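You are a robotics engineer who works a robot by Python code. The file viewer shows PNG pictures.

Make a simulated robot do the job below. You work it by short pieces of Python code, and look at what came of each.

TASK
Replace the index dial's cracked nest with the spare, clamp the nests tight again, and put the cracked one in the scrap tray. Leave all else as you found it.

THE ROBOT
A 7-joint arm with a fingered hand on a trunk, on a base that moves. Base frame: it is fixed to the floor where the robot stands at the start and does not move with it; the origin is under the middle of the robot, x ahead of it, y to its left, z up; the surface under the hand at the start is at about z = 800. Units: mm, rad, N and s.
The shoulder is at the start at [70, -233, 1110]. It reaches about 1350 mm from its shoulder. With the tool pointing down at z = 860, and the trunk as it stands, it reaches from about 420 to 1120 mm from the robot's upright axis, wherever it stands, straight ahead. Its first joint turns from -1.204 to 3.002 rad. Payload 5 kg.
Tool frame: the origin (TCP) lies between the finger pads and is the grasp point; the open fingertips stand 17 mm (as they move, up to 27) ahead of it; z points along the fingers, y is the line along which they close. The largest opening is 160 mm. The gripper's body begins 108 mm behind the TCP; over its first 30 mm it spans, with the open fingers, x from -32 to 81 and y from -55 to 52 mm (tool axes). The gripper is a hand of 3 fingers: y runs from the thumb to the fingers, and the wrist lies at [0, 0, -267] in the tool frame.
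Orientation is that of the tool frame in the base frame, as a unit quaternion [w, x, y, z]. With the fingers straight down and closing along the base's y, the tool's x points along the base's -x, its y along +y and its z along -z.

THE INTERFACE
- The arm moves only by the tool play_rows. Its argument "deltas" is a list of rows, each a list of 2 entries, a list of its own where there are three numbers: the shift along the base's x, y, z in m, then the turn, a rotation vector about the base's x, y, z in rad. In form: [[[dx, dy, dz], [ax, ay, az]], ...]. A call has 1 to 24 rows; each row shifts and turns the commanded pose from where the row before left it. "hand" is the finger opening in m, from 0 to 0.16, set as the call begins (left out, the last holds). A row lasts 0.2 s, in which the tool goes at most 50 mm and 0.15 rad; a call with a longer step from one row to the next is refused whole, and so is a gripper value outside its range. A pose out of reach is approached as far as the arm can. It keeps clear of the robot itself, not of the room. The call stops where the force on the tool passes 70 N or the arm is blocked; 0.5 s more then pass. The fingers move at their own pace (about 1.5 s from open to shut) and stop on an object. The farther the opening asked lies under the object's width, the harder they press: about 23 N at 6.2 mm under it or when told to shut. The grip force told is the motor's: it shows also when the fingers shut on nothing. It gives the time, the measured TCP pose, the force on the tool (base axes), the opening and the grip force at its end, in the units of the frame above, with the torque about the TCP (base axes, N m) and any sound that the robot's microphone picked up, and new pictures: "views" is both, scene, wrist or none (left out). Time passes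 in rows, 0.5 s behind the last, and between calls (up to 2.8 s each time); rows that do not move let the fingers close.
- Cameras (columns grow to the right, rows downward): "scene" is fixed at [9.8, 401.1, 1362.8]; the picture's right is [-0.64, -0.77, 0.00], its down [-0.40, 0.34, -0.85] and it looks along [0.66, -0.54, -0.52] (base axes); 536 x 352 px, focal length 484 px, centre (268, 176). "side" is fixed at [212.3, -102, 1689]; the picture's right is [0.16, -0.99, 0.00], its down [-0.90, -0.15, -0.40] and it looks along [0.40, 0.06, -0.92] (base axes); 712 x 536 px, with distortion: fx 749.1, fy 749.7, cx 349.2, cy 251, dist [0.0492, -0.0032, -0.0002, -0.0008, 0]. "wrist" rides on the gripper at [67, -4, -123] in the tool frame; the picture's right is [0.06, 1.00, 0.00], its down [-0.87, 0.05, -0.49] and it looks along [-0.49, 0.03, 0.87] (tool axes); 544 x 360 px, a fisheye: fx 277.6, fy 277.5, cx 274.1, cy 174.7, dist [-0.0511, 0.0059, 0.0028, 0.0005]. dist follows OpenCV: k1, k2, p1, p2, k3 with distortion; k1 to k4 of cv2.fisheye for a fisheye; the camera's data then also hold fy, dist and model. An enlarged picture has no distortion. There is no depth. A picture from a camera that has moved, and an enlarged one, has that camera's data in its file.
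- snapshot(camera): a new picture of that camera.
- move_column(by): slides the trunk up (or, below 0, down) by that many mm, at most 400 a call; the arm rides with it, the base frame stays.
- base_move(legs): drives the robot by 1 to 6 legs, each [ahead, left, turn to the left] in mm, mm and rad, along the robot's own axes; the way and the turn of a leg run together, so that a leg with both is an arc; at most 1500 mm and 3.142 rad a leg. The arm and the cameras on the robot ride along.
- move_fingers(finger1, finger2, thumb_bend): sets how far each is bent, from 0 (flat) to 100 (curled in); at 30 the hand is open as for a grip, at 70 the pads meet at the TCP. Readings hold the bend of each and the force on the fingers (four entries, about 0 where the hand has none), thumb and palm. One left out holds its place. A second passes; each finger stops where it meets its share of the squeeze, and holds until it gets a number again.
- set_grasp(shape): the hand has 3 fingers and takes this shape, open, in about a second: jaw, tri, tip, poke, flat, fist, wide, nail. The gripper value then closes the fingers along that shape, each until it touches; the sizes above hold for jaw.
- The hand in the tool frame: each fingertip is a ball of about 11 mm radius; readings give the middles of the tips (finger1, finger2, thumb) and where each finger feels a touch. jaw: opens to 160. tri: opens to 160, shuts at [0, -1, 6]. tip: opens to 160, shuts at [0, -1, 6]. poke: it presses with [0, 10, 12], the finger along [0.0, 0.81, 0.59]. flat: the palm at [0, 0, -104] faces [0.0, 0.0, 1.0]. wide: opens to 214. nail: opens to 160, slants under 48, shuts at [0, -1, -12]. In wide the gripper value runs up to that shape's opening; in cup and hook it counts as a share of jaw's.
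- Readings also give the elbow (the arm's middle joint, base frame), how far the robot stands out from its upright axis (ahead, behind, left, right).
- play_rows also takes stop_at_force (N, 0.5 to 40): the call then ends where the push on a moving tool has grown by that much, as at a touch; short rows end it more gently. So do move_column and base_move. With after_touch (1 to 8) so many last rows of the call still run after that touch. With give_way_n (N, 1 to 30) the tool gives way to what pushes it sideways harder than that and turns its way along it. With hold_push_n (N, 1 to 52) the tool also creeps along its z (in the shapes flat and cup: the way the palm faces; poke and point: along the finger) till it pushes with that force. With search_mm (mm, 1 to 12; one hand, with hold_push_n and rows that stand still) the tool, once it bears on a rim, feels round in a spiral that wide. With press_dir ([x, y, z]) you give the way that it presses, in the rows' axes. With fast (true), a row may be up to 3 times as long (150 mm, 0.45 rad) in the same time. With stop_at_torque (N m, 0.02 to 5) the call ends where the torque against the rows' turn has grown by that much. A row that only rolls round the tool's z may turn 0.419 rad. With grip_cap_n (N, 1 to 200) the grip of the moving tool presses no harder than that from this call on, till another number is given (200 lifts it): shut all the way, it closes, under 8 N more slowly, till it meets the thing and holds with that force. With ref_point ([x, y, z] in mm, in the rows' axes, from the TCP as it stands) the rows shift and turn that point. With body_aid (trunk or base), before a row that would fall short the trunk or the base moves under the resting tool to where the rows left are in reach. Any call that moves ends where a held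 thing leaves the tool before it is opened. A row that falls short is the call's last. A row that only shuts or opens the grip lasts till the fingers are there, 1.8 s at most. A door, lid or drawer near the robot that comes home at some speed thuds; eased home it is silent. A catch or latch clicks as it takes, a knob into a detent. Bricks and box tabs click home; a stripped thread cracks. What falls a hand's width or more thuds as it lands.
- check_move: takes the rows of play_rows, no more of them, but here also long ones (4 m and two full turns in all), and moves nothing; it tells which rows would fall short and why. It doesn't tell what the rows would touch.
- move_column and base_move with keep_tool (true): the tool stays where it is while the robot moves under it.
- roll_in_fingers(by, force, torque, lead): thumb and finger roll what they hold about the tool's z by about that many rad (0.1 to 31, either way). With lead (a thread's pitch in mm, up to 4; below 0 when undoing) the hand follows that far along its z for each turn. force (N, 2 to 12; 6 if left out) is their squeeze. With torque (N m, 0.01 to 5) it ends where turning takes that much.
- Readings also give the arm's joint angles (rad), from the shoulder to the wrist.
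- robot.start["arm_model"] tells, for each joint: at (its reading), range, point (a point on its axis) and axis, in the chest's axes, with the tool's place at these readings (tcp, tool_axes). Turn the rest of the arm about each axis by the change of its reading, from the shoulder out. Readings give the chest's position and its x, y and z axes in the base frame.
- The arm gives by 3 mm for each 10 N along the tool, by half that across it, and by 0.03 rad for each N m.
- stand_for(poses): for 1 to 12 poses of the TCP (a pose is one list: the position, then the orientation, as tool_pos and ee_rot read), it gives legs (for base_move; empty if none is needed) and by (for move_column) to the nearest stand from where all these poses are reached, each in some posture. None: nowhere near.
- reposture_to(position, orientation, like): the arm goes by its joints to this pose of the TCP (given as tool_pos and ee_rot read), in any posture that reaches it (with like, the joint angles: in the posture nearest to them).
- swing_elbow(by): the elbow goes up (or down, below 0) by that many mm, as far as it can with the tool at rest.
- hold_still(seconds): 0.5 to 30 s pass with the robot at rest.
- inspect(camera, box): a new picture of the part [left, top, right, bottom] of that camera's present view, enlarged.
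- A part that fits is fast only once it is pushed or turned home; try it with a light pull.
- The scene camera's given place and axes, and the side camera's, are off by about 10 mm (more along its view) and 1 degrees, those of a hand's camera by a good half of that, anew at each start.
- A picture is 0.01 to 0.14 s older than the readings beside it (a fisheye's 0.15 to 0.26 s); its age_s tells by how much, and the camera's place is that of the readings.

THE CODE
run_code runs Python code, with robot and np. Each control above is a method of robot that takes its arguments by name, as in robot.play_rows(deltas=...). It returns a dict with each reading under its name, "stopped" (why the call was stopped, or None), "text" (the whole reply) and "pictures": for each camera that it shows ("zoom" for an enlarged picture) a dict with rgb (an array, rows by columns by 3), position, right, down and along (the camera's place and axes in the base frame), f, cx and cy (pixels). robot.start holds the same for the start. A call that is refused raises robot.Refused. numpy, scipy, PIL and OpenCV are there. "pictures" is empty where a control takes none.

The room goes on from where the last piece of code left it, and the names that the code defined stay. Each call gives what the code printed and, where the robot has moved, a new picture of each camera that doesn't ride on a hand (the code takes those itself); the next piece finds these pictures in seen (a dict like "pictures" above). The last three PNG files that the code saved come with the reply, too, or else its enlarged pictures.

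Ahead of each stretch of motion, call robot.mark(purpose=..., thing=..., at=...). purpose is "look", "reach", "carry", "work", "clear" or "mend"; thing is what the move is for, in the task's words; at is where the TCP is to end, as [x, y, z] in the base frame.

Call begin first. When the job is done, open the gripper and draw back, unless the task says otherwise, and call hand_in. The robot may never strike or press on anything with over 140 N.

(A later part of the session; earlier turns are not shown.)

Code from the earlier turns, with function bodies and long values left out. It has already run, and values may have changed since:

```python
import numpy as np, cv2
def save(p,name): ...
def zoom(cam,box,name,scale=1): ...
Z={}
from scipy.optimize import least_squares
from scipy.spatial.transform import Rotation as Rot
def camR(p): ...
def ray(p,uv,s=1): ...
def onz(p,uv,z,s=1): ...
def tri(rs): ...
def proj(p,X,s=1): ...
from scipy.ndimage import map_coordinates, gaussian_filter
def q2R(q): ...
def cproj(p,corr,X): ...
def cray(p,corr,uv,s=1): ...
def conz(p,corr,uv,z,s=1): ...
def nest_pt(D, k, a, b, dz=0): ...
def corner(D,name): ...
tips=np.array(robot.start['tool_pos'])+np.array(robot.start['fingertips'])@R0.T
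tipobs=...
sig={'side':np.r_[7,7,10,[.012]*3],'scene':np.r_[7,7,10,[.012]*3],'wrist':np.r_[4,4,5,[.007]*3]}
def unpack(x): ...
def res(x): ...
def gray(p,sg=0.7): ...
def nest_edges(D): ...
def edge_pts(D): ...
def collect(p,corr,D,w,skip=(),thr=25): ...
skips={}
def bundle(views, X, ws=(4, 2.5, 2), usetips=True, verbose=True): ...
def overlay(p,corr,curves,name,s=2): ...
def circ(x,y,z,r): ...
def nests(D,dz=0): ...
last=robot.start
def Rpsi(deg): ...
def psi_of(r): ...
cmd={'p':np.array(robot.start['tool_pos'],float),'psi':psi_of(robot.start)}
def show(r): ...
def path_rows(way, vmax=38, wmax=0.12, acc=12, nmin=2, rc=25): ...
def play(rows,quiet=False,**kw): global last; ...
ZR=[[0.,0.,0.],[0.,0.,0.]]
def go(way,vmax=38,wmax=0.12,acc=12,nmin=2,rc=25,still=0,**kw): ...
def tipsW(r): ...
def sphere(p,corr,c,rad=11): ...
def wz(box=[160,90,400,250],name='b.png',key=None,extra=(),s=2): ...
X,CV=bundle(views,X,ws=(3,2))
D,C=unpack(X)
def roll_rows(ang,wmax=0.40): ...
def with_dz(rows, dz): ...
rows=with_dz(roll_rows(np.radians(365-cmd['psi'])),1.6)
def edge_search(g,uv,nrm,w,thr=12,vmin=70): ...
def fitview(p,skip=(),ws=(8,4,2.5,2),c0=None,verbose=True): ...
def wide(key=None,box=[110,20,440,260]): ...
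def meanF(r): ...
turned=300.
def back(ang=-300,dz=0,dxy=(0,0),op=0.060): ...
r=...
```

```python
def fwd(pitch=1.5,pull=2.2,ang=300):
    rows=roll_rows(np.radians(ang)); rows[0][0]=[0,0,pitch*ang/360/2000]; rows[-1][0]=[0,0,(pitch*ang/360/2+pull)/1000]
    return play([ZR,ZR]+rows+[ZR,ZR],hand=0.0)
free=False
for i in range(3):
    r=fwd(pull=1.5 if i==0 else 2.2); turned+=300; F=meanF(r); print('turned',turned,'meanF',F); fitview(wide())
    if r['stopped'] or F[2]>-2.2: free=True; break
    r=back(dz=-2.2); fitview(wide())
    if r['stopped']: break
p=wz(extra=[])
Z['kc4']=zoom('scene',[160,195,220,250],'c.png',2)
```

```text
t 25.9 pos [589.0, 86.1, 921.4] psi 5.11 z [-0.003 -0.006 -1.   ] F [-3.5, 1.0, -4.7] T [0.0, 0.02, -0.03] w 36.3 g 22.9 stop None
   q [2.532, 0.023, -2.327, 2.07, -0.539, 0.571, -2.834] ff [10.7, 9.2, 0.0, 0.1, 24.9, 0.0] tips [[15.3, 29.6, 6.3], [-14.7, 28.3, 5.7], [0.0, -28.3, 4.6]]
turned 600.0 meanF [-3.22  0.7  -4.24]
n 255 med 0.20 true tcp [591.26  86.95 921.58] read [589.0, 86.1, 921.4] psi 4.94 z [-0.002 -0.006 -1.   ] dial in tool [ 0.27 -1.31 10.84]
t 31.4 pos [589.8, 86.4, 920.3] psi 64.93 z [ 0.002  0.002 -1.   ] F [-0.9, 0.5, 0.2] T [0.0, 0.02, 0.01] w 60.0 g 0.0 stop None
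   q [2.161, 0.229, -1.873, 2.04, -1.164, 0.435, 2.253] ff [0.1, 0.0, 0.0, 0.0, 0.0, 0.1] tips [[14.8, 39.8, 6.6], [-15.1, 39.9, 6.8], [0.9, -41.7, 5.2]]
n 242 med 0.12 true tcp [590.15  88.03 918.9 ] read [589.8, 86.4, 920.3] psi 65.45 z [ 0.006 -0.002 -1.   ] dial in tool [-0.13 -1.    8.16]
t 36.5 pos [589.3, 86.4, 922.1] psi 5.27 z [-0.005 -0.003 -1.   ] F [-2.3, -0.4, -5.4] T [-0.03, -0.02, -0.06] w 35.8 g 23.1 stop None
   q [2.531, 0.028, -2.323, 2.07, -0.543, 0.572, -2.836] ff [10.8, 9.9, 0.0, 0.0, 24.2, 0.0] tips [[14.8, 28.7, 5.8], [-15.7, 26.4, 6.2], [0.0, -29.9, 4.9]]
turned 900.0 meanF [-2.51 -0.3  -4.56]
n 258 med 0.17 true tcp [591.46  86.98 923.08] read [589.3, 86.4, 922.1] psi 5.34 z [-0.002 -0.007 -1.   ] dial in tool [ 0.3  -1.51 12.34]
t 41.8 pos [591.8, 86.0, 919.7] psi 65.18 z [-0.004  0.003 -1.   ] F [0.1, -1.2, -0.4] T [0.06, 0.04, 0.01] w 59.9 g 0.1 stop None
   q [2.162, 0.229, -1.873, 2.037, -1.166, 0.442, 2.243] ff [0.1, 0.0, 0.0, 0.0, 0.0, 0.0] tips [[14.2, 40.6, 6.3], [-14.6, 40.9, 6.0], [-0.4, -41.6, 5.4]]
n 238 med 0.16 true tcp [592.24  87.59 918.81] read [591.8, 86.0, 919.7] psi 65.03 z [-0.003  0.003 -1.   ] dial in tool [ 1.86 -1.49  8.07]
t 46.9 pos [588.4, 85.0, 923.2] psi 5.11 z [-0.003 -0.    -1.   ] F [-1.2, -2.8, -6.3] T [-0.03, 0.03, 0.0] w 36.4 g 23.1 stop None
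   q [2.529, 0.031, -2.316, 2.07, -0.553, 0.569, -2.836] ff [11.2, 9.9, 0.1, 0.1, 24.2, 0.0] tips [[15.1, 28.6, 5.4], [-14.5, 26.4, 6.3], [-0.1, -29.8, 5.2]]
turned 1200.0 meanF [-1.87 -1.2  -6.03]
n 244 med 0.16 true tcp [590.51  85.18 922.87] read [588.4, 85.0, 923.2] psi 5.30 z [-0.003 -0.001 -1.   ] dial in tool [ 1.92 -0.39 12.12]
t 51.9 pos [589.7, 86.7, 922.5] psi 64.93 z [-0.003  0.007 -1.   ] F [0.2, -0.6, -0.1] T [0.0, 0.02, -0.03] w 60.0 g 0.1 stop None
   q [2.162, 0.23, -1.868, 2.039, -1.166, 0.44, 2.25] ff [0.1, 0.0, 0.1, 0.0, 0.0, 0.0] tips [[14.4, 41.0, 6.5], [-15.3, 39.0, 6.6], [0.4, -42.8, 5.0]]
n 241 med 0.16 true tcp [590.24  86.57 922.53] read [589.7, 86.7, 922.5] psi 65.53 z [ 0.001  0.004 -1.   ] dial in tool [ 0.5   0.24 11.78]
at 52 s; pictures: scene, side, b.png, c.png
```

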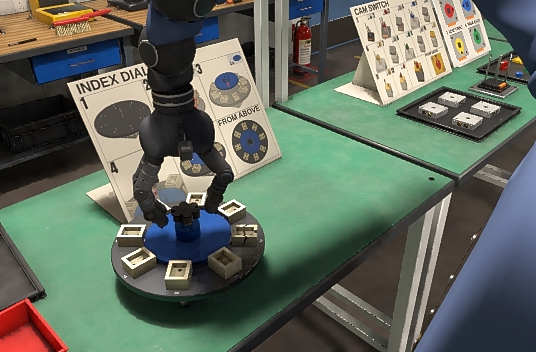

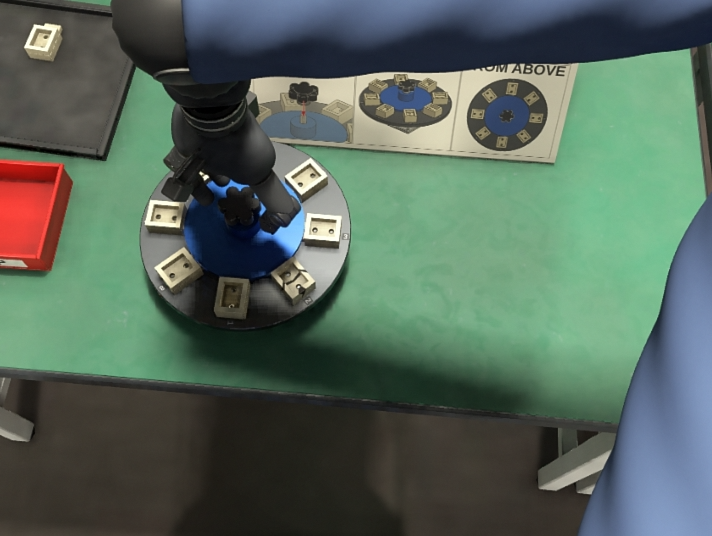

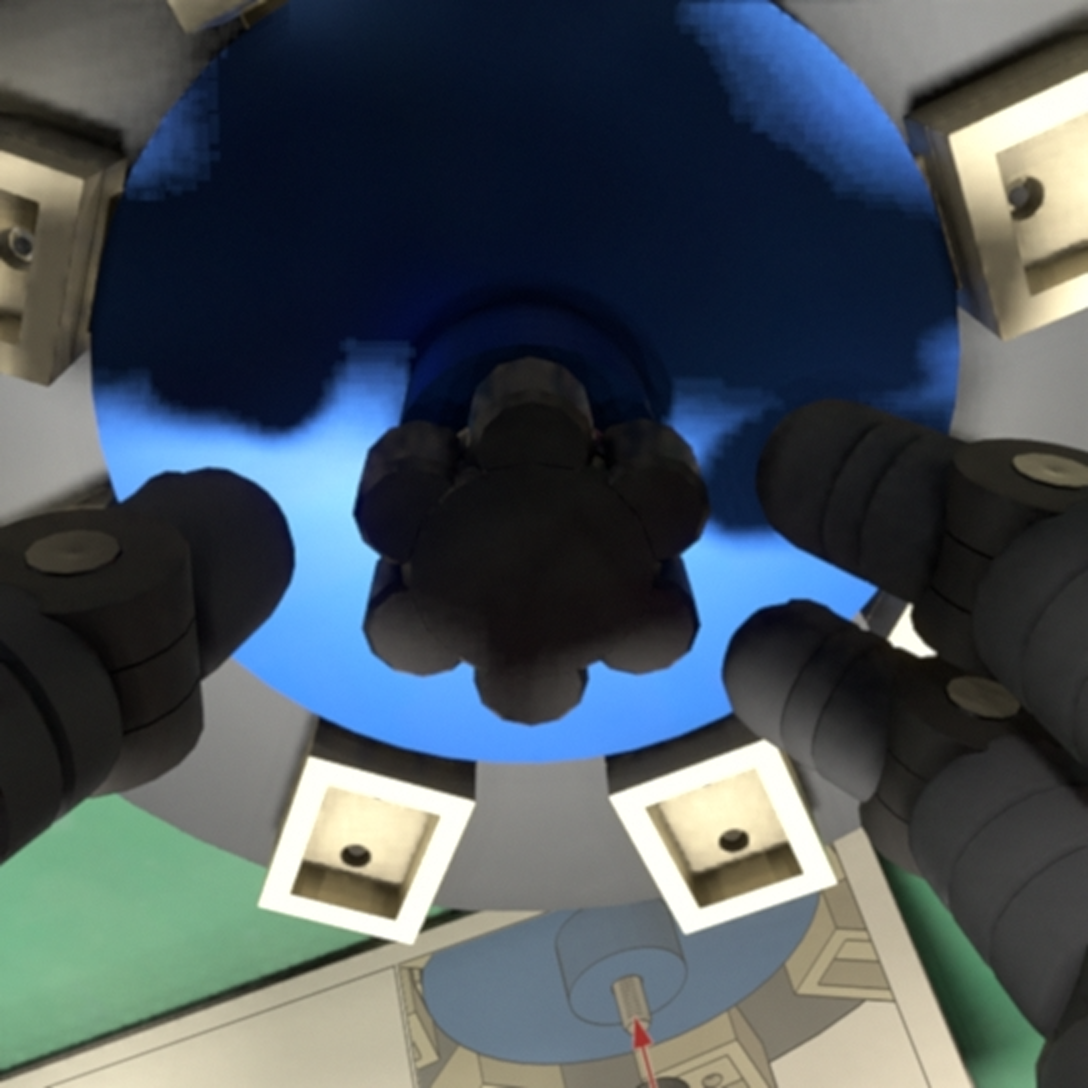

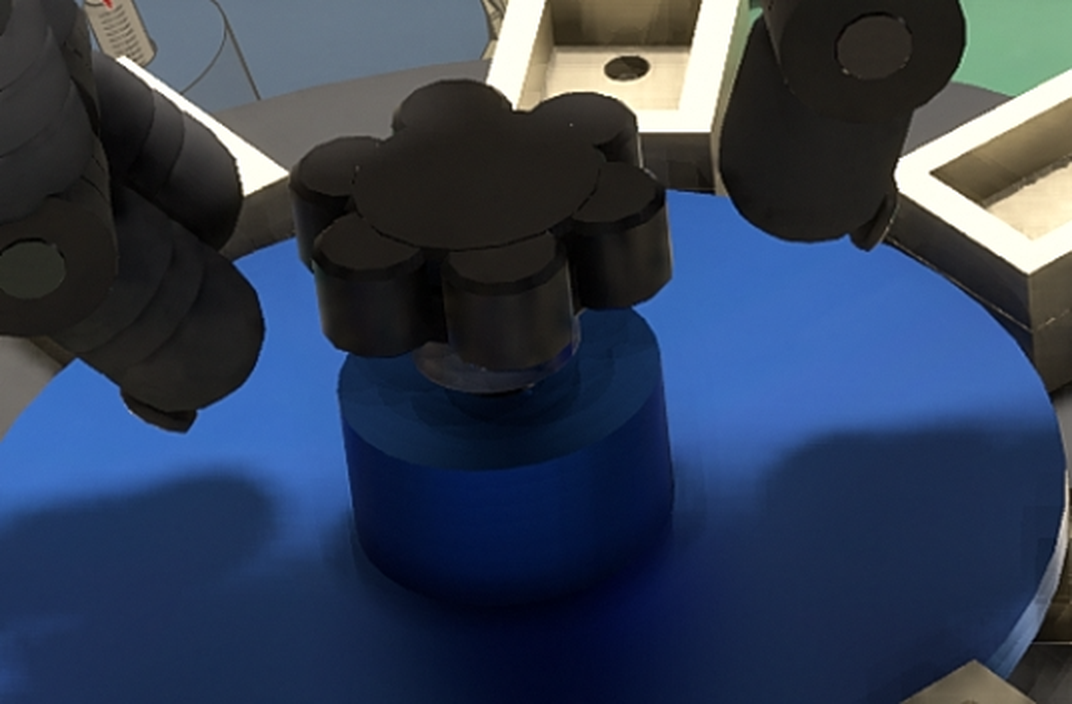

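```python
def show(r):
    R=q2R(r['ee_rot'])
    print('t',r['t'],'pos',r['tool_pos'],'psi %.2f'%psi_of(r),'F',r.get('mean force',r['ft_force']),'T',r['ft_torque'],'w',r['width'],'g',r['grip_force'],'q7',r['joint angles'][6],'stop',r['stopped'],[l for l in r['text'].split('\n') if 'sound' in l or 'hear' in l])
for i in range(5):
    r=fwd(); turned+=300; F=meanF(r); print('turned',turned,'meanF',F); fitview(wide())
    if r['stopped'] or F[2]>-2.2: free=True; break
    r=back(dz=-2.2)
    if r['stopped']: break
print(free)
p=wz(extra=[])
Z['kc4']=zoom('scene',[160,190,220,245],'c.png',2)
```

```text
t 57.0 pos [589.4, 85.6, 925.9] psi 5.11 F [-0.89, 0.57, -0.52] T [0.01, 0.02, 0.0] w 37.3 g 22.9 q7 -2.841 stop None []
turned 1500.0 meanF [-0.89  0.57 -0.52]
n 252 med 0.17 true tcp [591.28  86.83 925.3 ] read [589.4, 85.6, 925.9] psi 5.19 z [-0.003 -0.002 -1.   ] dial in tool [ 0.36 -1.31 14.56]
True
at 57 s; pictures: scene, side, b.png, c.png
```

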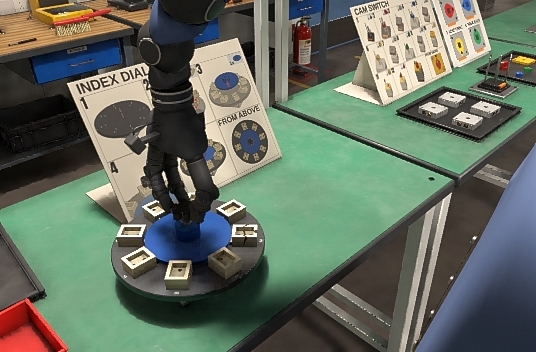

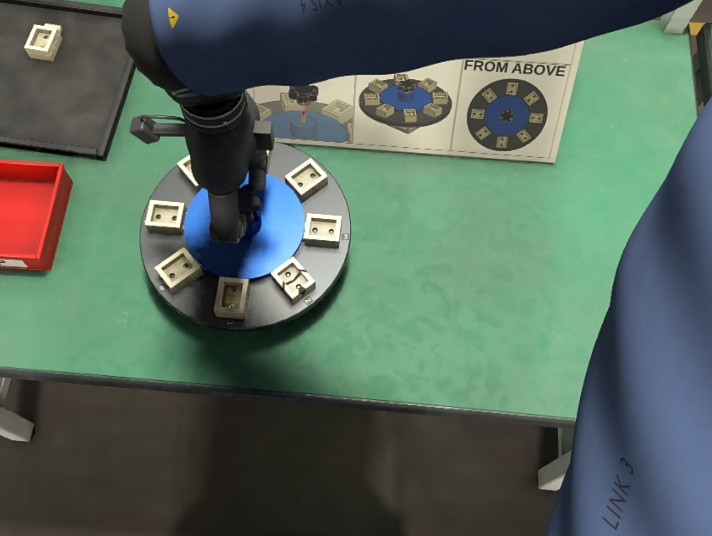

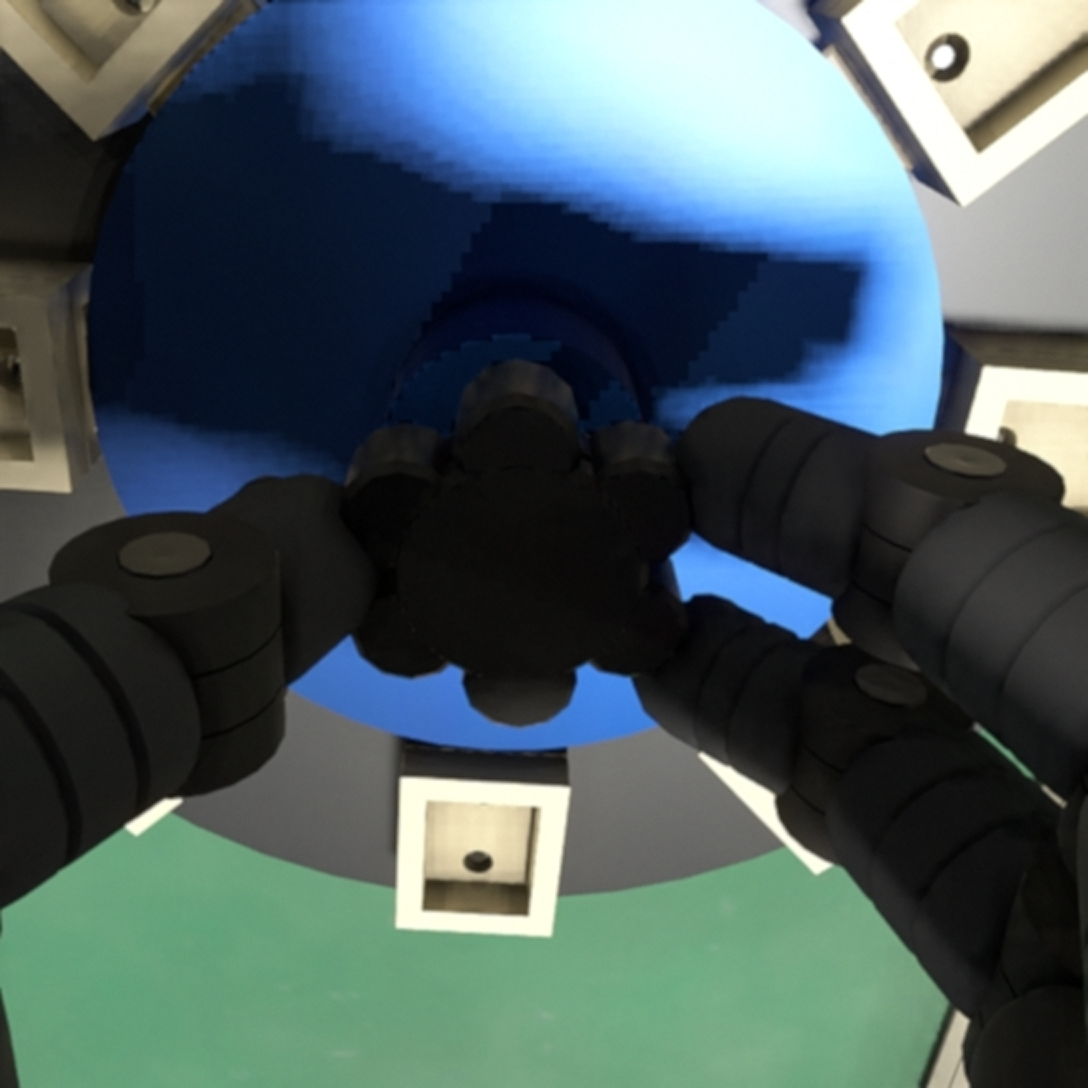

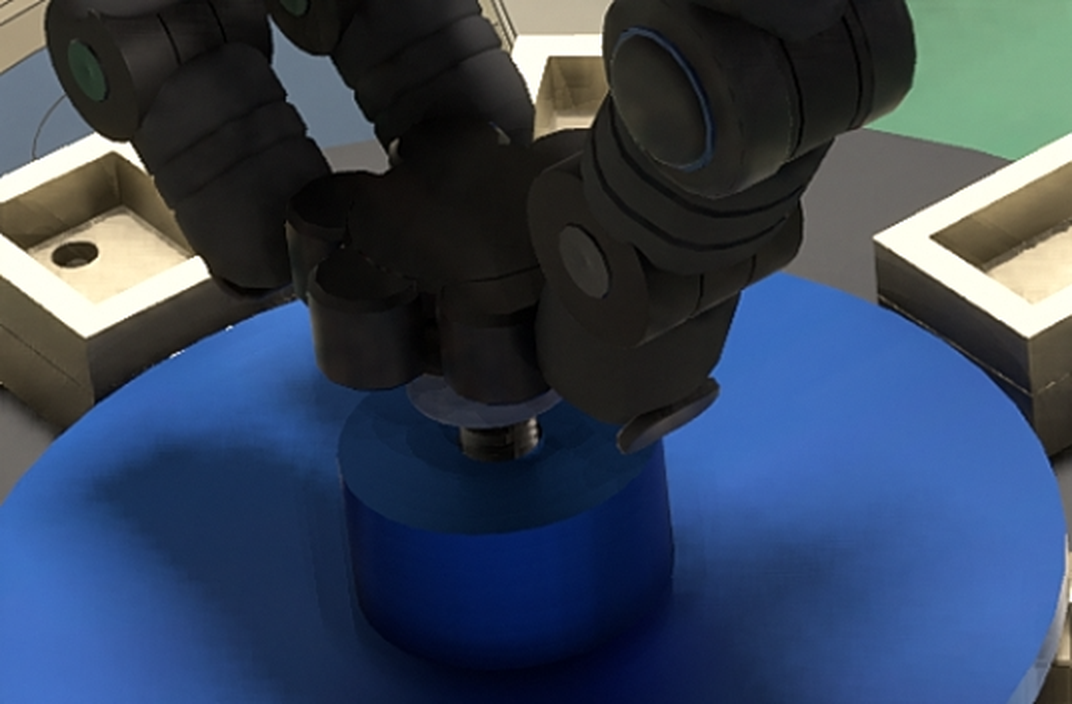

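```python
def side_ray(uv):
    p=robot.start['pictures']['side']; K=np.array([[p['f'],0,p['cx']],[0,p['fy'],p['cy']],[0,0,1]])
    n=cv2.undistortPoints(np.array([[uv]],float),K,p['dist'])[0,0]
    return cray(p,C['side'],(n[0]*p['f']+p['cx'],n[1]*p['f']+p['cy']))
def sidez(uv,z):
    o,d=side_ray(uv); return o+d*(z-o[2])/d[2]
sc=robot.start['pictures']['scene']
print('dot',tri([side_ray((701.5,402)),cray(sc,C['scene'],(432,179))]))
print('black tray corner',tri([side_ray((106,159)),cray(sc,C['scene'],(46,297))]))
print('red top corner',tri([cray(Z['tray'],C['side'],(565,92),1.5),cray(sc,C['scene'],(27,299))]))
for n,uv in {'card L':(247,139),'card R':(556,162),'front1':(100,378),'front2':(400,400),'front3':(650,424),'btray back':(150,14)}.items(): print(n,sidez(uv,800))
for uv in [(630,200),(495,748),(0,718)]: print('red base',conz(Z['tray'],C['side'],uv,800,1.5))
for zz in (840,): 
  for uv in [(565,92),(418,672),(0,60),(0,640)]: print('red top',conz(Z['tray'],C['side'],uv,zz,1.5))
for zz in (824,827):
    q=np.array([conz(Z['sp'],C['side'],uv,zz,1.5) for uv in [(341,237),(553,269),(461,489),(245,455)]]); print(q,q.mean(0),np.linalg.norm(q-np.roll(q,1,0),axis=1)); v=q[0]+q[1]-q[2]-q[3]; print(np.degrees(np.arctan2(v[1],v[0])))
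print(cmd)
```

```text
dot (array([ 480.25 , -482.514,  801.024]), [np.float64(0.6691534544952696), np.float64(0.6691534544953494)])
black tray corner (array([687.343, 311.025, 796.006]), [np.float64(0.8830618008270341), np.float64(0.8830618008271439)])
red top corner (array([644.575, 341.416, 844.413]), [np.float64(0.25653353802943507), np.float64(0.2565335380294054)])
card L [749.719 128.045 800.   ]
card R [ 783.365 -297.197  800.   ]
front1 [391.48  227.746 800.   ]
front2 [ 423.42  -131.288  800.   ]
front3 [ 444.707 -423.319  800.   ]
btray back [938.943 317.613 800.   ]
red base [643.901 342.596 800.   ]
red base [515.942 330.073 800.   ]
red base [505.606 432.442 800.   ]
red top [647.046 343.962 840.   ]
red top [515.412 330.84  840.   ]
red top [634.944 462.851 840.   ]
red top [508.42  414.522 840.   ]
[[871.44  463.086 824.   ]
 [870.901 429.358 824.   ]
 [828.793 429.725 824.   ]
 [829.492 463.643 824.   ]] [850.156 446.453 824.   ] [41.952 33.732 42.109 33.926]
-0.6299225814264372
[[869.158 461.128 827.   ]
 [868.621 427.517 827.   ]
 [826.66  427.883 827.   ]
 [827.356 461.684 827.   ]] [847.949 444.553 827.   ] [41.806 33.615 41.963 33.808]
-0.629922581426321
{'p': array([591.5,  85.1, 924.1]), 'psi': np.float64(364.9999999999999)}
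at 57 s; pictures: none, as the robot has not moved
```

```python
robot.mark(purpose='carry',thing='clamp knob',at=[500,-95,825])
r=go([(591.5,85.1,962,365),(510,-75,950,338),(500,-95,890,335),(500,-95,832,335)],vmax=36,acc=9,rc=18)
fit=None
p=wz(extra=[])
Z['stud']=zoom('scene',[160,195,220,250],'c.png',2)
Z['kt']=zoom('side',[330,270,450,380],'a.png',1.2)
```

```text
t 60.3 pos [498.2, -93.7, 833.8] psi -25.16 F [0.1, -0.1, -0.9] T [-0.01, -0.01, 0.02] w 37.0 g 22.7 q7 -2.424 stop None []
at 60 s; pictures: scene, side, b.png, c.png, a.png
```

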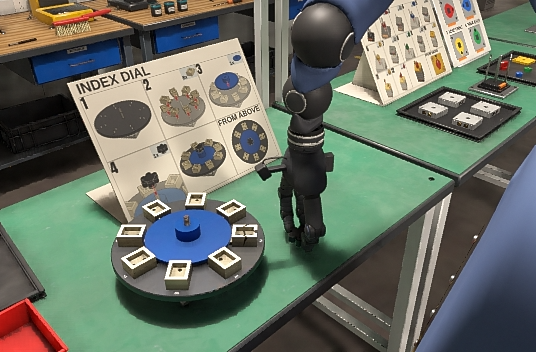

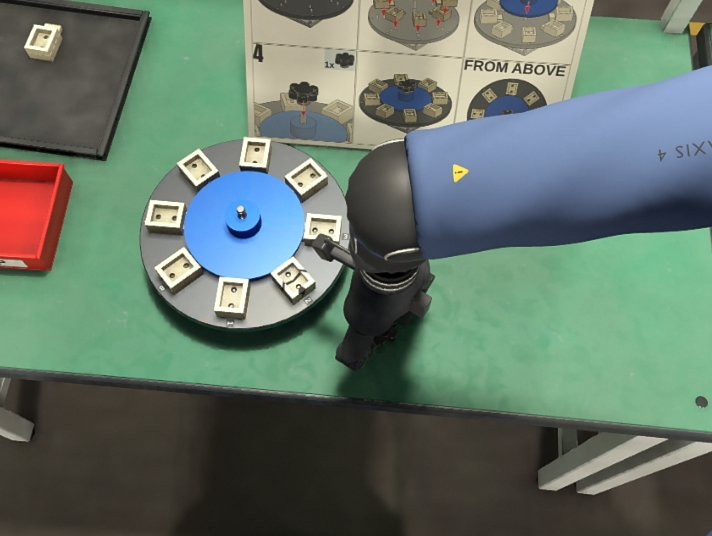

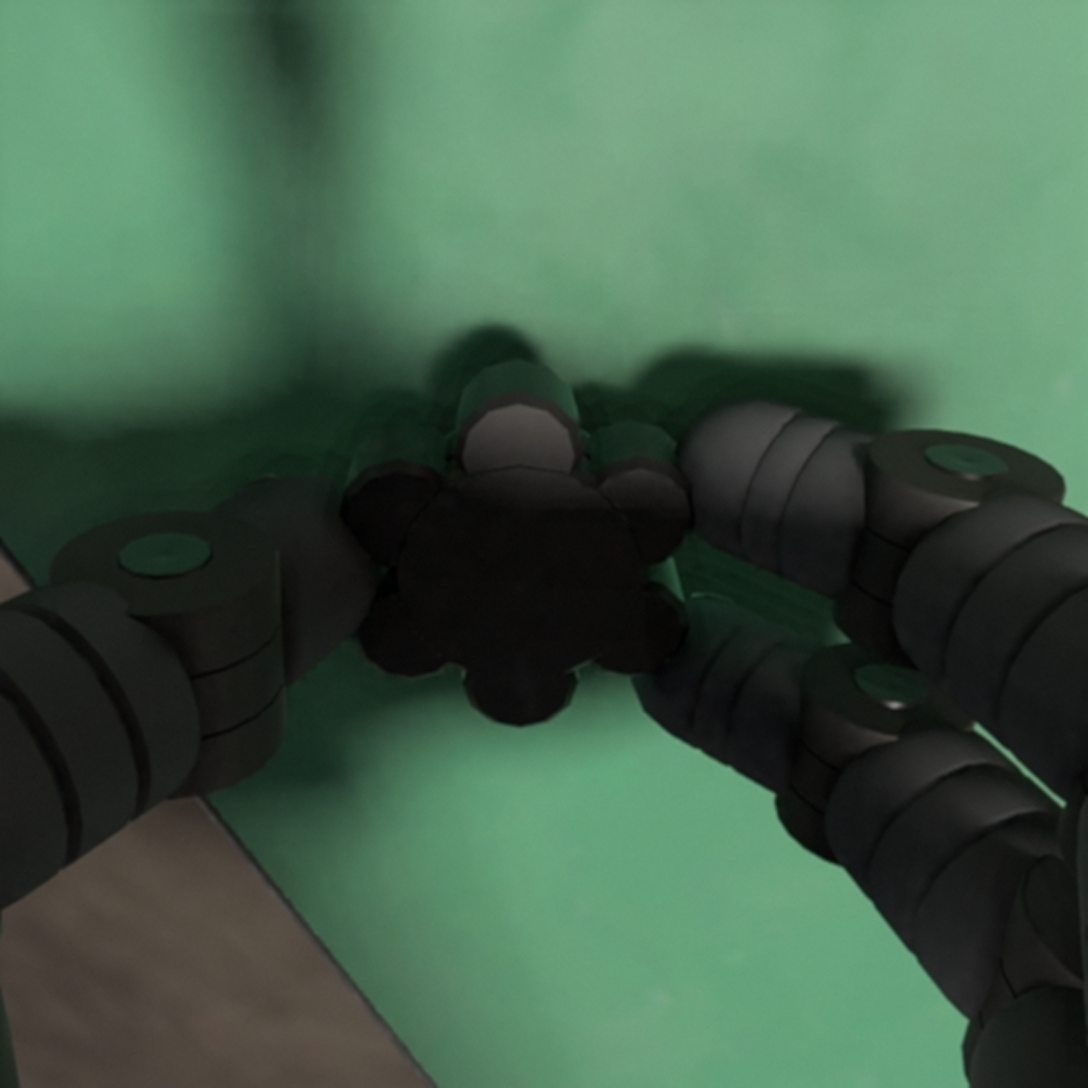

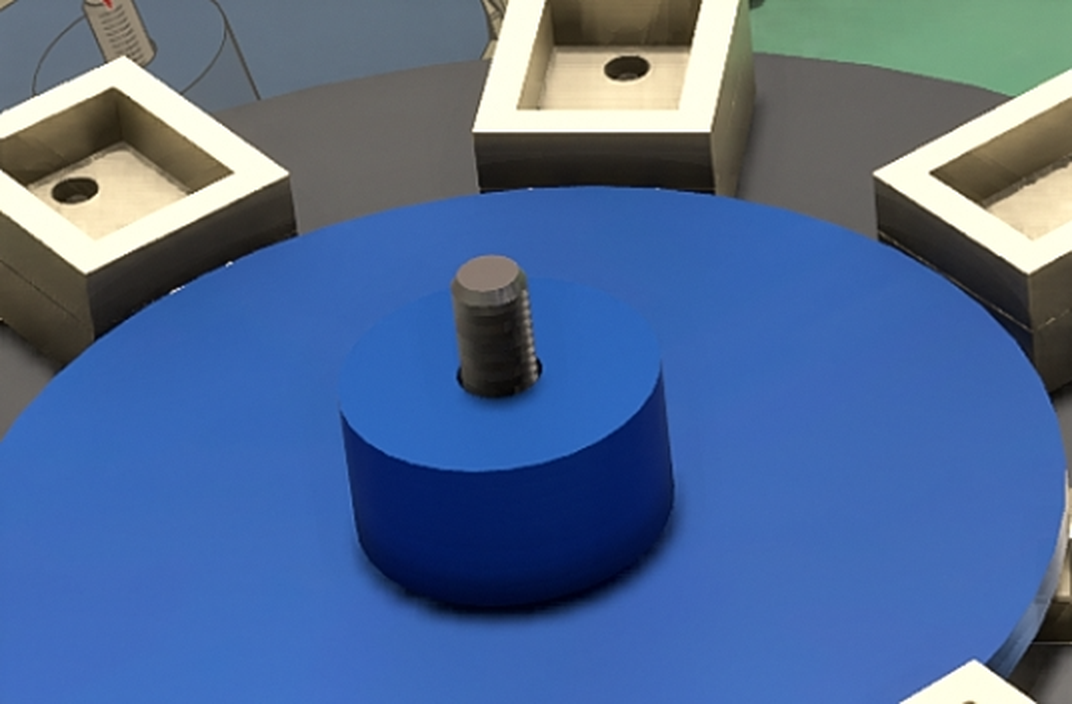

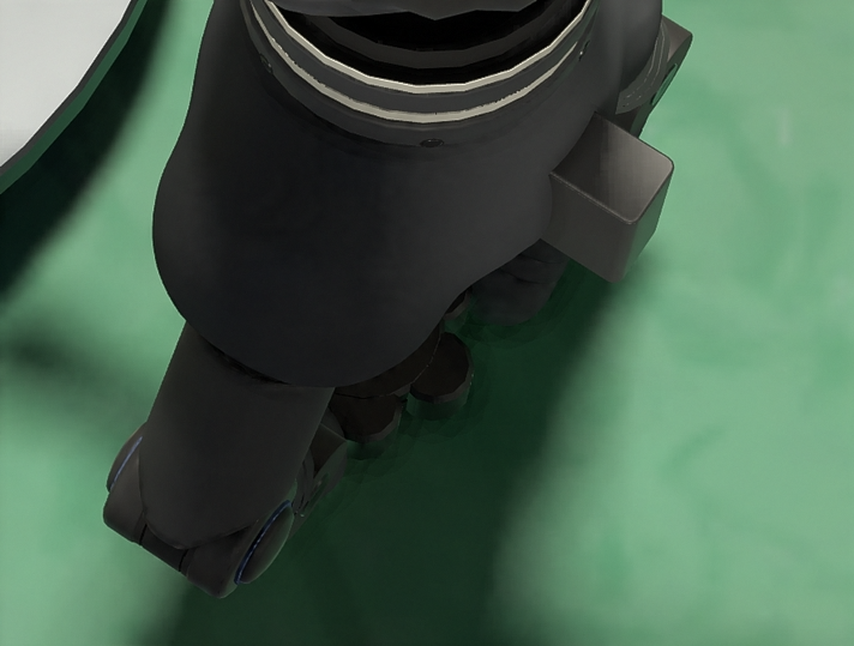

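```python
r=play([[[0,0,-0.003],[0,0,0]]]*2+[[[0,0,-0.0015],[0,0,0]]]*6,stop_at_force=2.5); print(r['text'][:300])
Z['kt']=zoom('scene',[270,200,345,265],'a.png',1.5)
```

```text
t 61.9 pos [499.0, -94.1, 825.2] psi -25.16 F [-0.4, -0.2, 0.6] T [0.0, 0.0, 0.01] w 35.8 g 23.0 q7 -2.424 stop stopped in row 6: the force on the tool changed by as much as was asked; the commanded pose now lies on the row's line, as far along as the tool got []
t: 61.9
tool_pos: [499.0, -94.1, 825.2]
ee_rot: [0.0, 0.844, 0.536, 0.001]
ft_force: [-0.4, -0.2, 0.6]
ft_torque: [0.0, 0.0, 0.01]
width: 35.8
grip_force: 23.0
shape: jaw
bend: [61.0, 62.0, 61.0]
finger forces: [11.5, 11.2, 0.0, 0.0, 23.6, 0.0]
fingertips: [[15.1, 28.2, 7.3], [-15.5, 28.0, 6.0], [0.
at 62 s; pictures: scene, side, a.png
```

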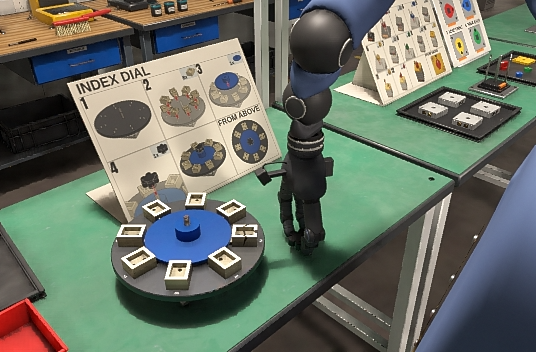

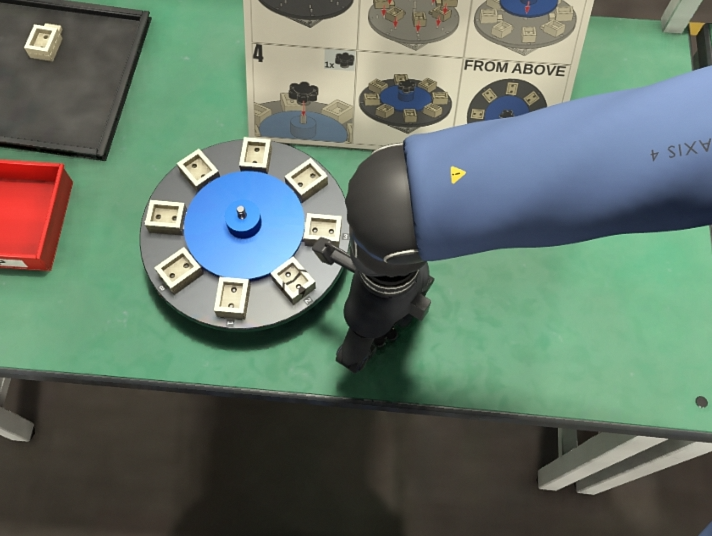

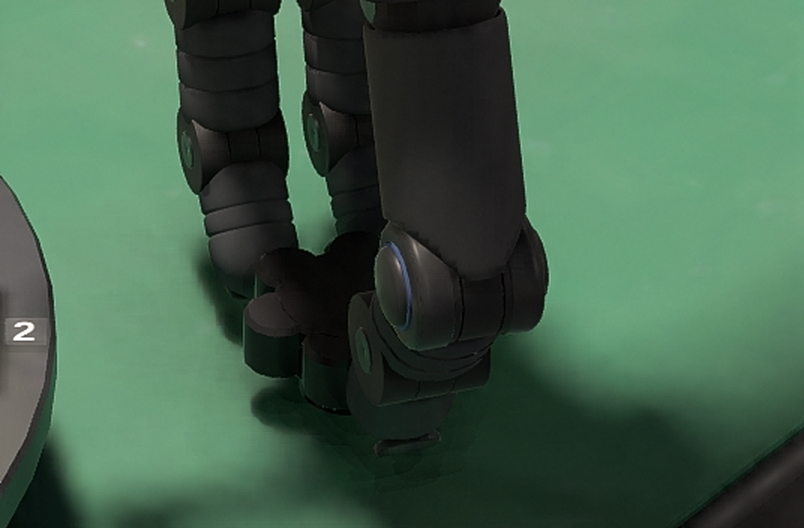

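```python
knob_pose=(np.array(last['tool_pos']),335.); print(cmd)
cmd['p']=np.array([500,-95,823.5]); cmd['psi']=335.
Z['kt']['r']=last
robot.mark(purpose='clear',thing='clamp knob',at=[500,-95,900])
r=play([ZR],hand=0.064)
off=np.array([-1.0,1.2,1.5])  # reached minus commanded
Rt=Rpsi(245); tgt=np.r_[D[:2],890.]-1.5*Rt[:,1]
robot.mark(purpose='reach',thing='clamp disc',at=list(map(float,tgt)))
t=tgt-off
r=go([(500,-95,915,335),(t[0]-8,t[1]-15,955,252),(t[0],t[1],935,245),(*t,245)],vmax=36,acc=9,rc=18,still=1)
fitview(wide('h0'))
p=wz(extra=[])
zoom('scene',[150,185,230,250],'c.png',2)
Z['knobrest']=zoom('side',[330,290,420,370],'a.png',1.2)
```

```text
{'p': array([499. , -94.1, 825.2]), 'psi': np.float64(334.8368480217455)}
t 63.1 pos [498.9, -94.1, 825.0] psi -25.16 F [-0.11, -0.1, 0.61] T [0.01, -0.01, -0.03] w 62.9 g 0.0 q7 -2.424 stop None []
t 67.6 pos [590.5, 87.8, 891.2] psi -114.82 F [0.1, -0.2, -0.2] T [-0.03, 0.0, -0.02] w 63.7 g 0.1 q7 -0.855 stop None []
n 241 med 0.18 true tcp [592.25  85.54 891.55] read [590.5, 87.8, 891.2] psi -114.79 z [-0.002 -0.001 -1.   ] dial in tool [ -2.78  -0.35 -19.19]
at 68 s; pictures: scene, side, b.png, c.png, a.png
```

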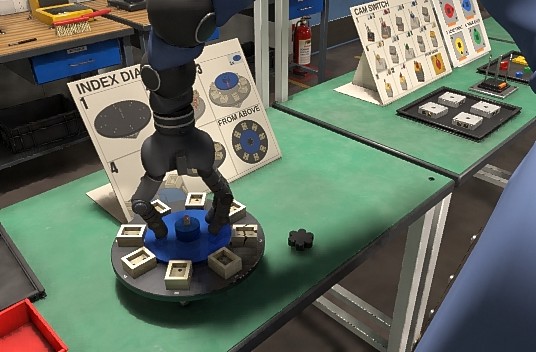

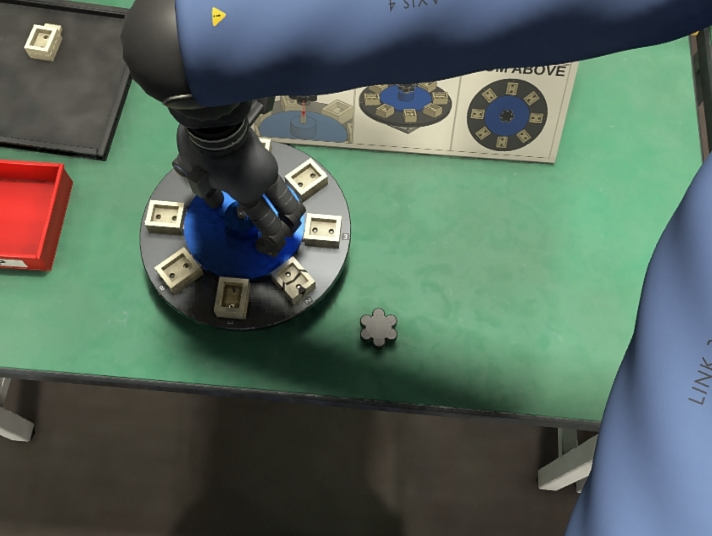

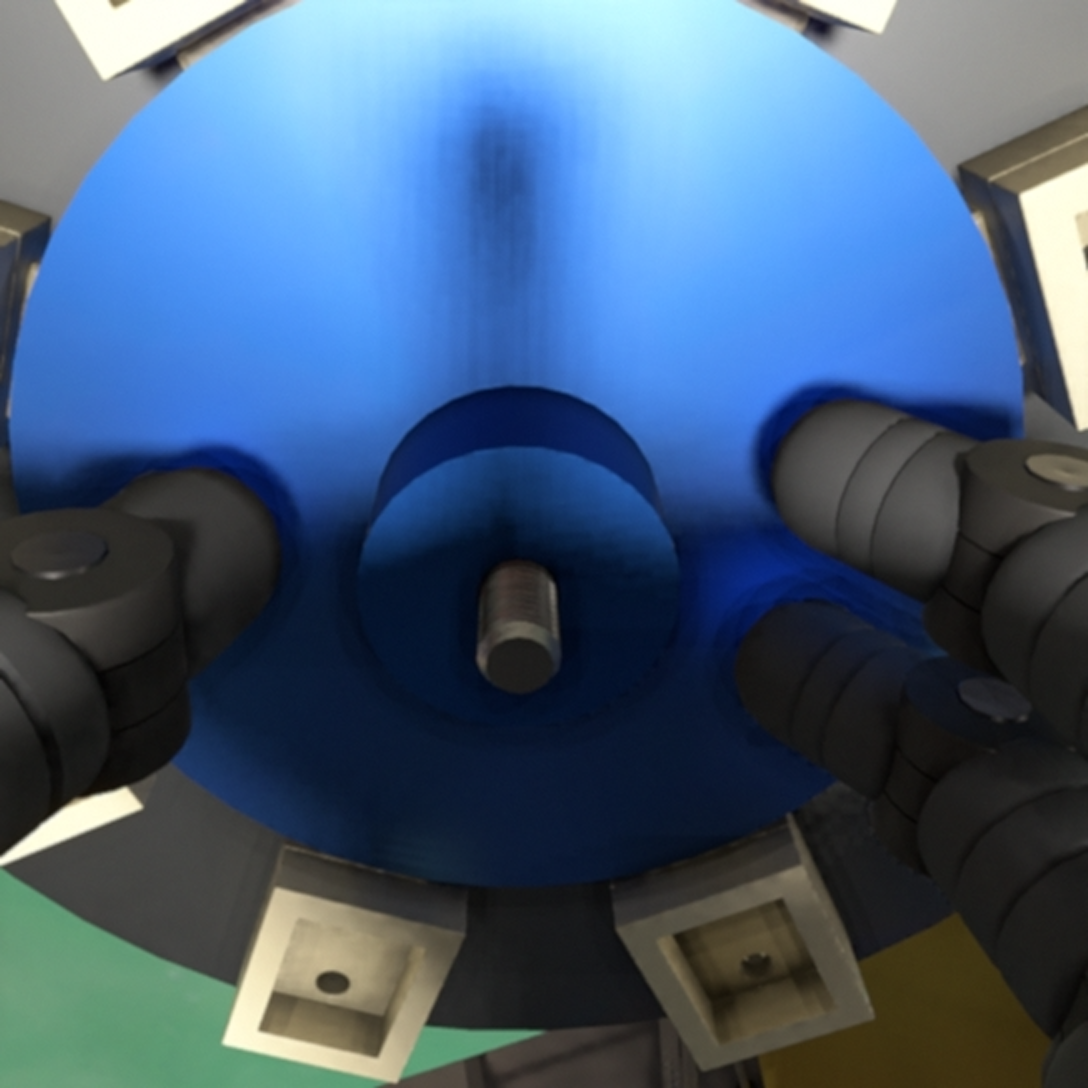

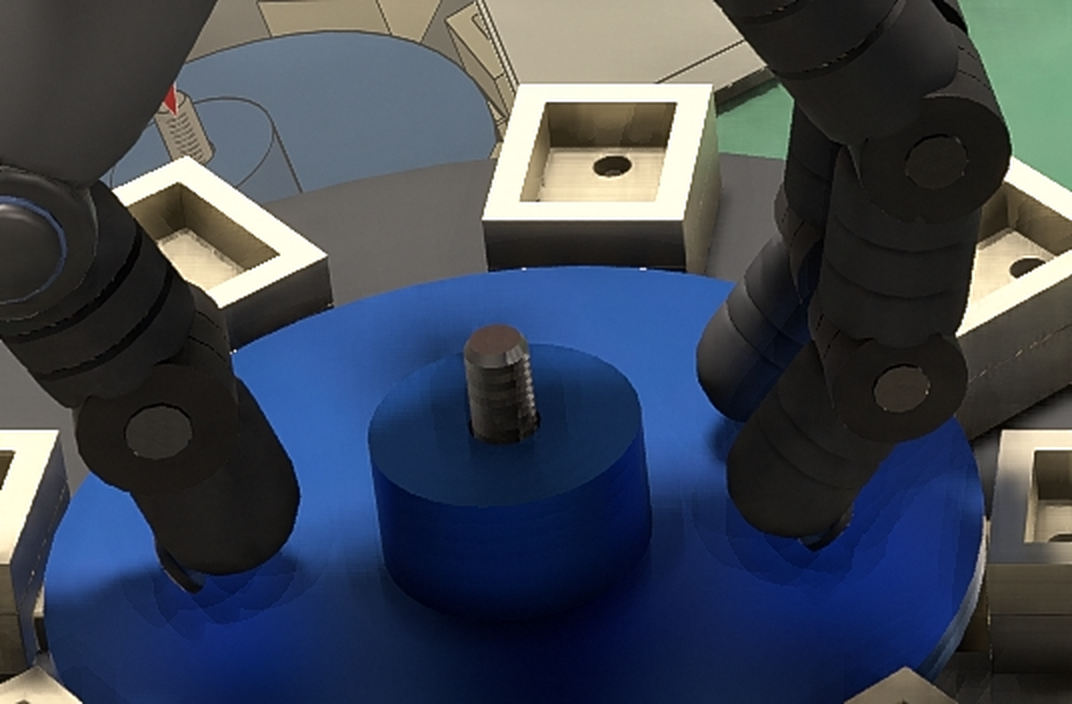

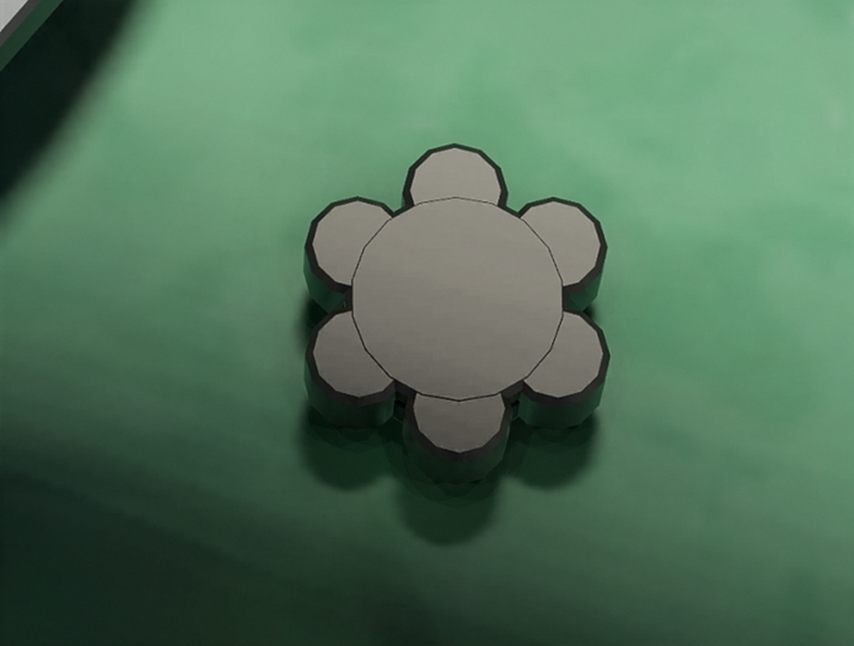

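```python
def bundle2(views,X,ws=(2.5,2)):
    wv=[v for v,c in views if c=='wrist']
    x=np.r_[X[:29],np.concatenate([Z[v]['c']-X[20:26] if 'c' in Z[v] else np.zeros(6) for v in wv])]
    def corr_of(x,v,c):
        D,C=unpack(x); cc=C[c].copy()
        if c=='wrist': i=wv.index(v); cc=cc+x[29+6*i:35+6*i]
        return cc
    for w in ws:
        D,C=unpack(x)
        O={v:collect(Z[v],corr_of(x,v,c),D,w,skips.get(v,()),thr=20) for v,c in views}
        def res(x):
            D,C=unpack(x); EP=edge_pts(D); r=[]
            for v,c in views:
                o=O[v]; ii=o[:,:3].astype(int); uv=cproj(Z[v],corr_of(x,v,c),EP[ii[:,0],ii[:,1],ii[:,2]])
                r.append((((uv-o[:,3:5])*o[:,5:7]).sum(1)+x[26+['side','scene','wrist'].index(c)])/0.4)
            r=[np.sign(a)*np.sqrt(np.log1p(a*a))*0.7 for a in r]
            for im,cam,i,uv in tipobs: r.append((cproj(Z[im],C[cam],tips[i])[0]-uv)/5)
            for c in C: r.append(C[c]/sig[c])
            r.append(x[26:29]/1.0)
            r.append(x[29:]/np.tile([.6,.6,.6,.003,.003,.003],len(wv)))
            r.append([((x[5]-x[4])-42)/0.3,(x[6]-17)/0.15,(x[2]-877)/1.0])
            return np.concatenate(r)
        s=least_squares(res,x,x_scale='jac'); x=s.x
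    D,C=unpack(x); print('D',D,np.degrees(D[3]),'bias',x[26:29]); print(C)
    print('sd',np.sqrt(np.diag(np.linalg.inv(s.jac.T@s.jac)))[:26])
    for i,v in enumerate(wv): Z[v]['c']=corr_of(x,v,'wrist'); print(v,x[29+6*i:35+6*i])
    return x
views=[('s0','side'),('s1','side'),('c0','scene'),('c1','scene'),('w0','wrist'),('w1','wrist'),('w2','wrist'),('w3','wrist'),('w4','wrist'),('h0','wrist')]
X=bundle2(views,X); D,C=unpack(X)
for k in ['w1','w2','k0','k1','w3','w4','h0']: print(k,end=' '); fitview(Z[k],c0=Z[k]['c'],ws=(2.5,2))
p=wz(extra=[sphere(p,C['wrist'],c,10.5) for c in tipsW(last)])
```

```text
D [588.714  87.845 877.361   4.     75.301 117.015  16.937   5.296] 229.15953824373494 bias [0.215 0.249 0.419]
{'side': array([-1.146, -0.236, -1.685,  0.006,  0.001, -0.006]), 'scene': array([  6.236, -12.446, -15.421,   0.005,   0.003,   0.012]), 'wrist': array([-0.934, -3.878, -5.126,  0.01 , -0.   ,  0.003])}
sd [0.321 0.323 0.816 0.002 0.12  0.182 0.034 0.043 0.996 0.697 1.479 0.001 0.001 0.002 1.351 0.754 1.398 0.    0.002 0.001 0.358 0.481 0.777 0.001 0.001 0.002]
w0 [-0.259  0.394 -0.025  0.001 -0.001  0.   ]
w1 [-0.154 -0.07   0.661  0.001 -0.001  0.001]
w2 [-0.105  0.271 -0.861  0.002 -0.001  0.001]
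w3 [ 0.104 -0.908 -0.263  0.     0.     0.   ]
w4 [ 0.005  0.046  0.589 -0.001  0.002 -0.005]
h0 [ 0.388  0.179 -0.175 -0.001  0.001  0.002]
w1 n 309 med 0.13 true tcp [594.99  45.69 991.73] read [594.9, 46.1, 992.4] psi 65.07 z [-0.002 -0.006 -1.   ] dial in tool [23.5  36.1  80.63]
w2 n 240 med 0.15 true tcp [588.21  88.01 919.35] read [588.7, 88.1, 918.6] psi 64.93 z [ 0.     0.002 -1.   ] dial in tool [-0.53  0.05  8.49]
k0 n 111 med 0.11 true tcp [589.7   85.81 916.6 ] read [590.2, 86.5, 916.9] psi 64.97 z [ 0.003  0.002 -1.   ] dial in tool [1.77 1.41 5.75]
k1 n 127 med 0.14 true tcp [590.39  88.49 916.47] read [590.7, 88.2, 915.7] psi 80.47 z [-0.003 -0.001 -1.   ] dial in tool [ 1.53 -0.9   5.61]
w3 n 255 med 0.15 true tcp [589.99  87.96 914.77] read [590.0, 87.0, 915.0] psi 5.18 z [-0.001  0.001 -1.   ] dial in tool [-0.   -1.28  3.91]
w4 n 245 med 0.12 true tcp [590.21  87.59 918.86] read [589.7, 87.4, 919.3] psi 65.34 z [-0.003  0.004 -1.   ] dial in tool [ 1.44 -0.42  8.01]
h0 n 241 med 0.12 true tcp [590.14  87.41 891.52] read [590.5, 87.8, 891.2] psi -114.89 z [-0.001 -0.001 -1.   ] dial in tool [ -1.49   0.24 -19.34]
at 68 s; pictures: b.png
```

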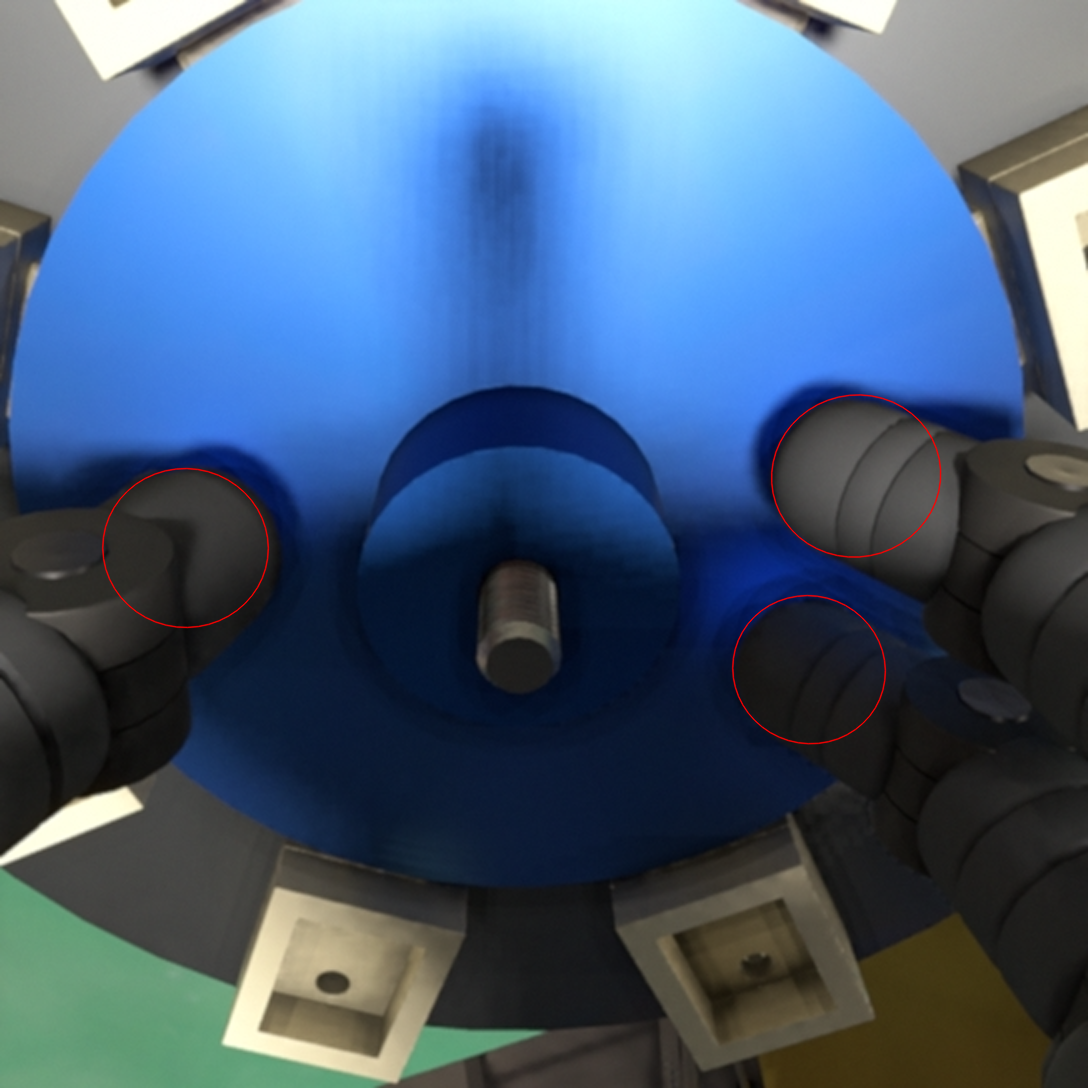

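```python
d=np.array([-0.9,1.4,-1.5])/2000
r=play([[list(d),[0,0,0]]]*2+[ZR]*7,hand=0.0); print(r['finger forces'],r['fingertips'],r.get('touch'))
fitview(wide('h1'))
Z['h1z']=wz(extra=[])
Z['hubc']=zoom('scene',[150,185,230,250],'c.png',2)
```

```text
t 69.9 pos [587.7, 90.1, 888.9] psi -114.71 F [-0.28, -0.44, 0.48] T [-0.04, -0.02, 0.0] w 30.7 g 19.1 q7 -0.852 stop None []
[8.9, 6.8, 0.1, 0.0, 15.8, 0.1] [[15.0, 25.6, 6.3], [-14.6, 24.4, 6.5], [-0.7, -28.0, 3.6]] [[11.0, 18.6, 5.2], [-10.0, 17.6, 6.3], [1.8, -18.4, 4.1]]
n 223 med 0.12 true tcp [588.09  89.84 889.97] read [587.7, 90.1, 888.9] psi -114.75 z [ 0.003 -0.003 -1.   ] dial in tool [  1.49   1.57 -20.88]
at 70 s; pictures: scene, side, b.png, c.png
```

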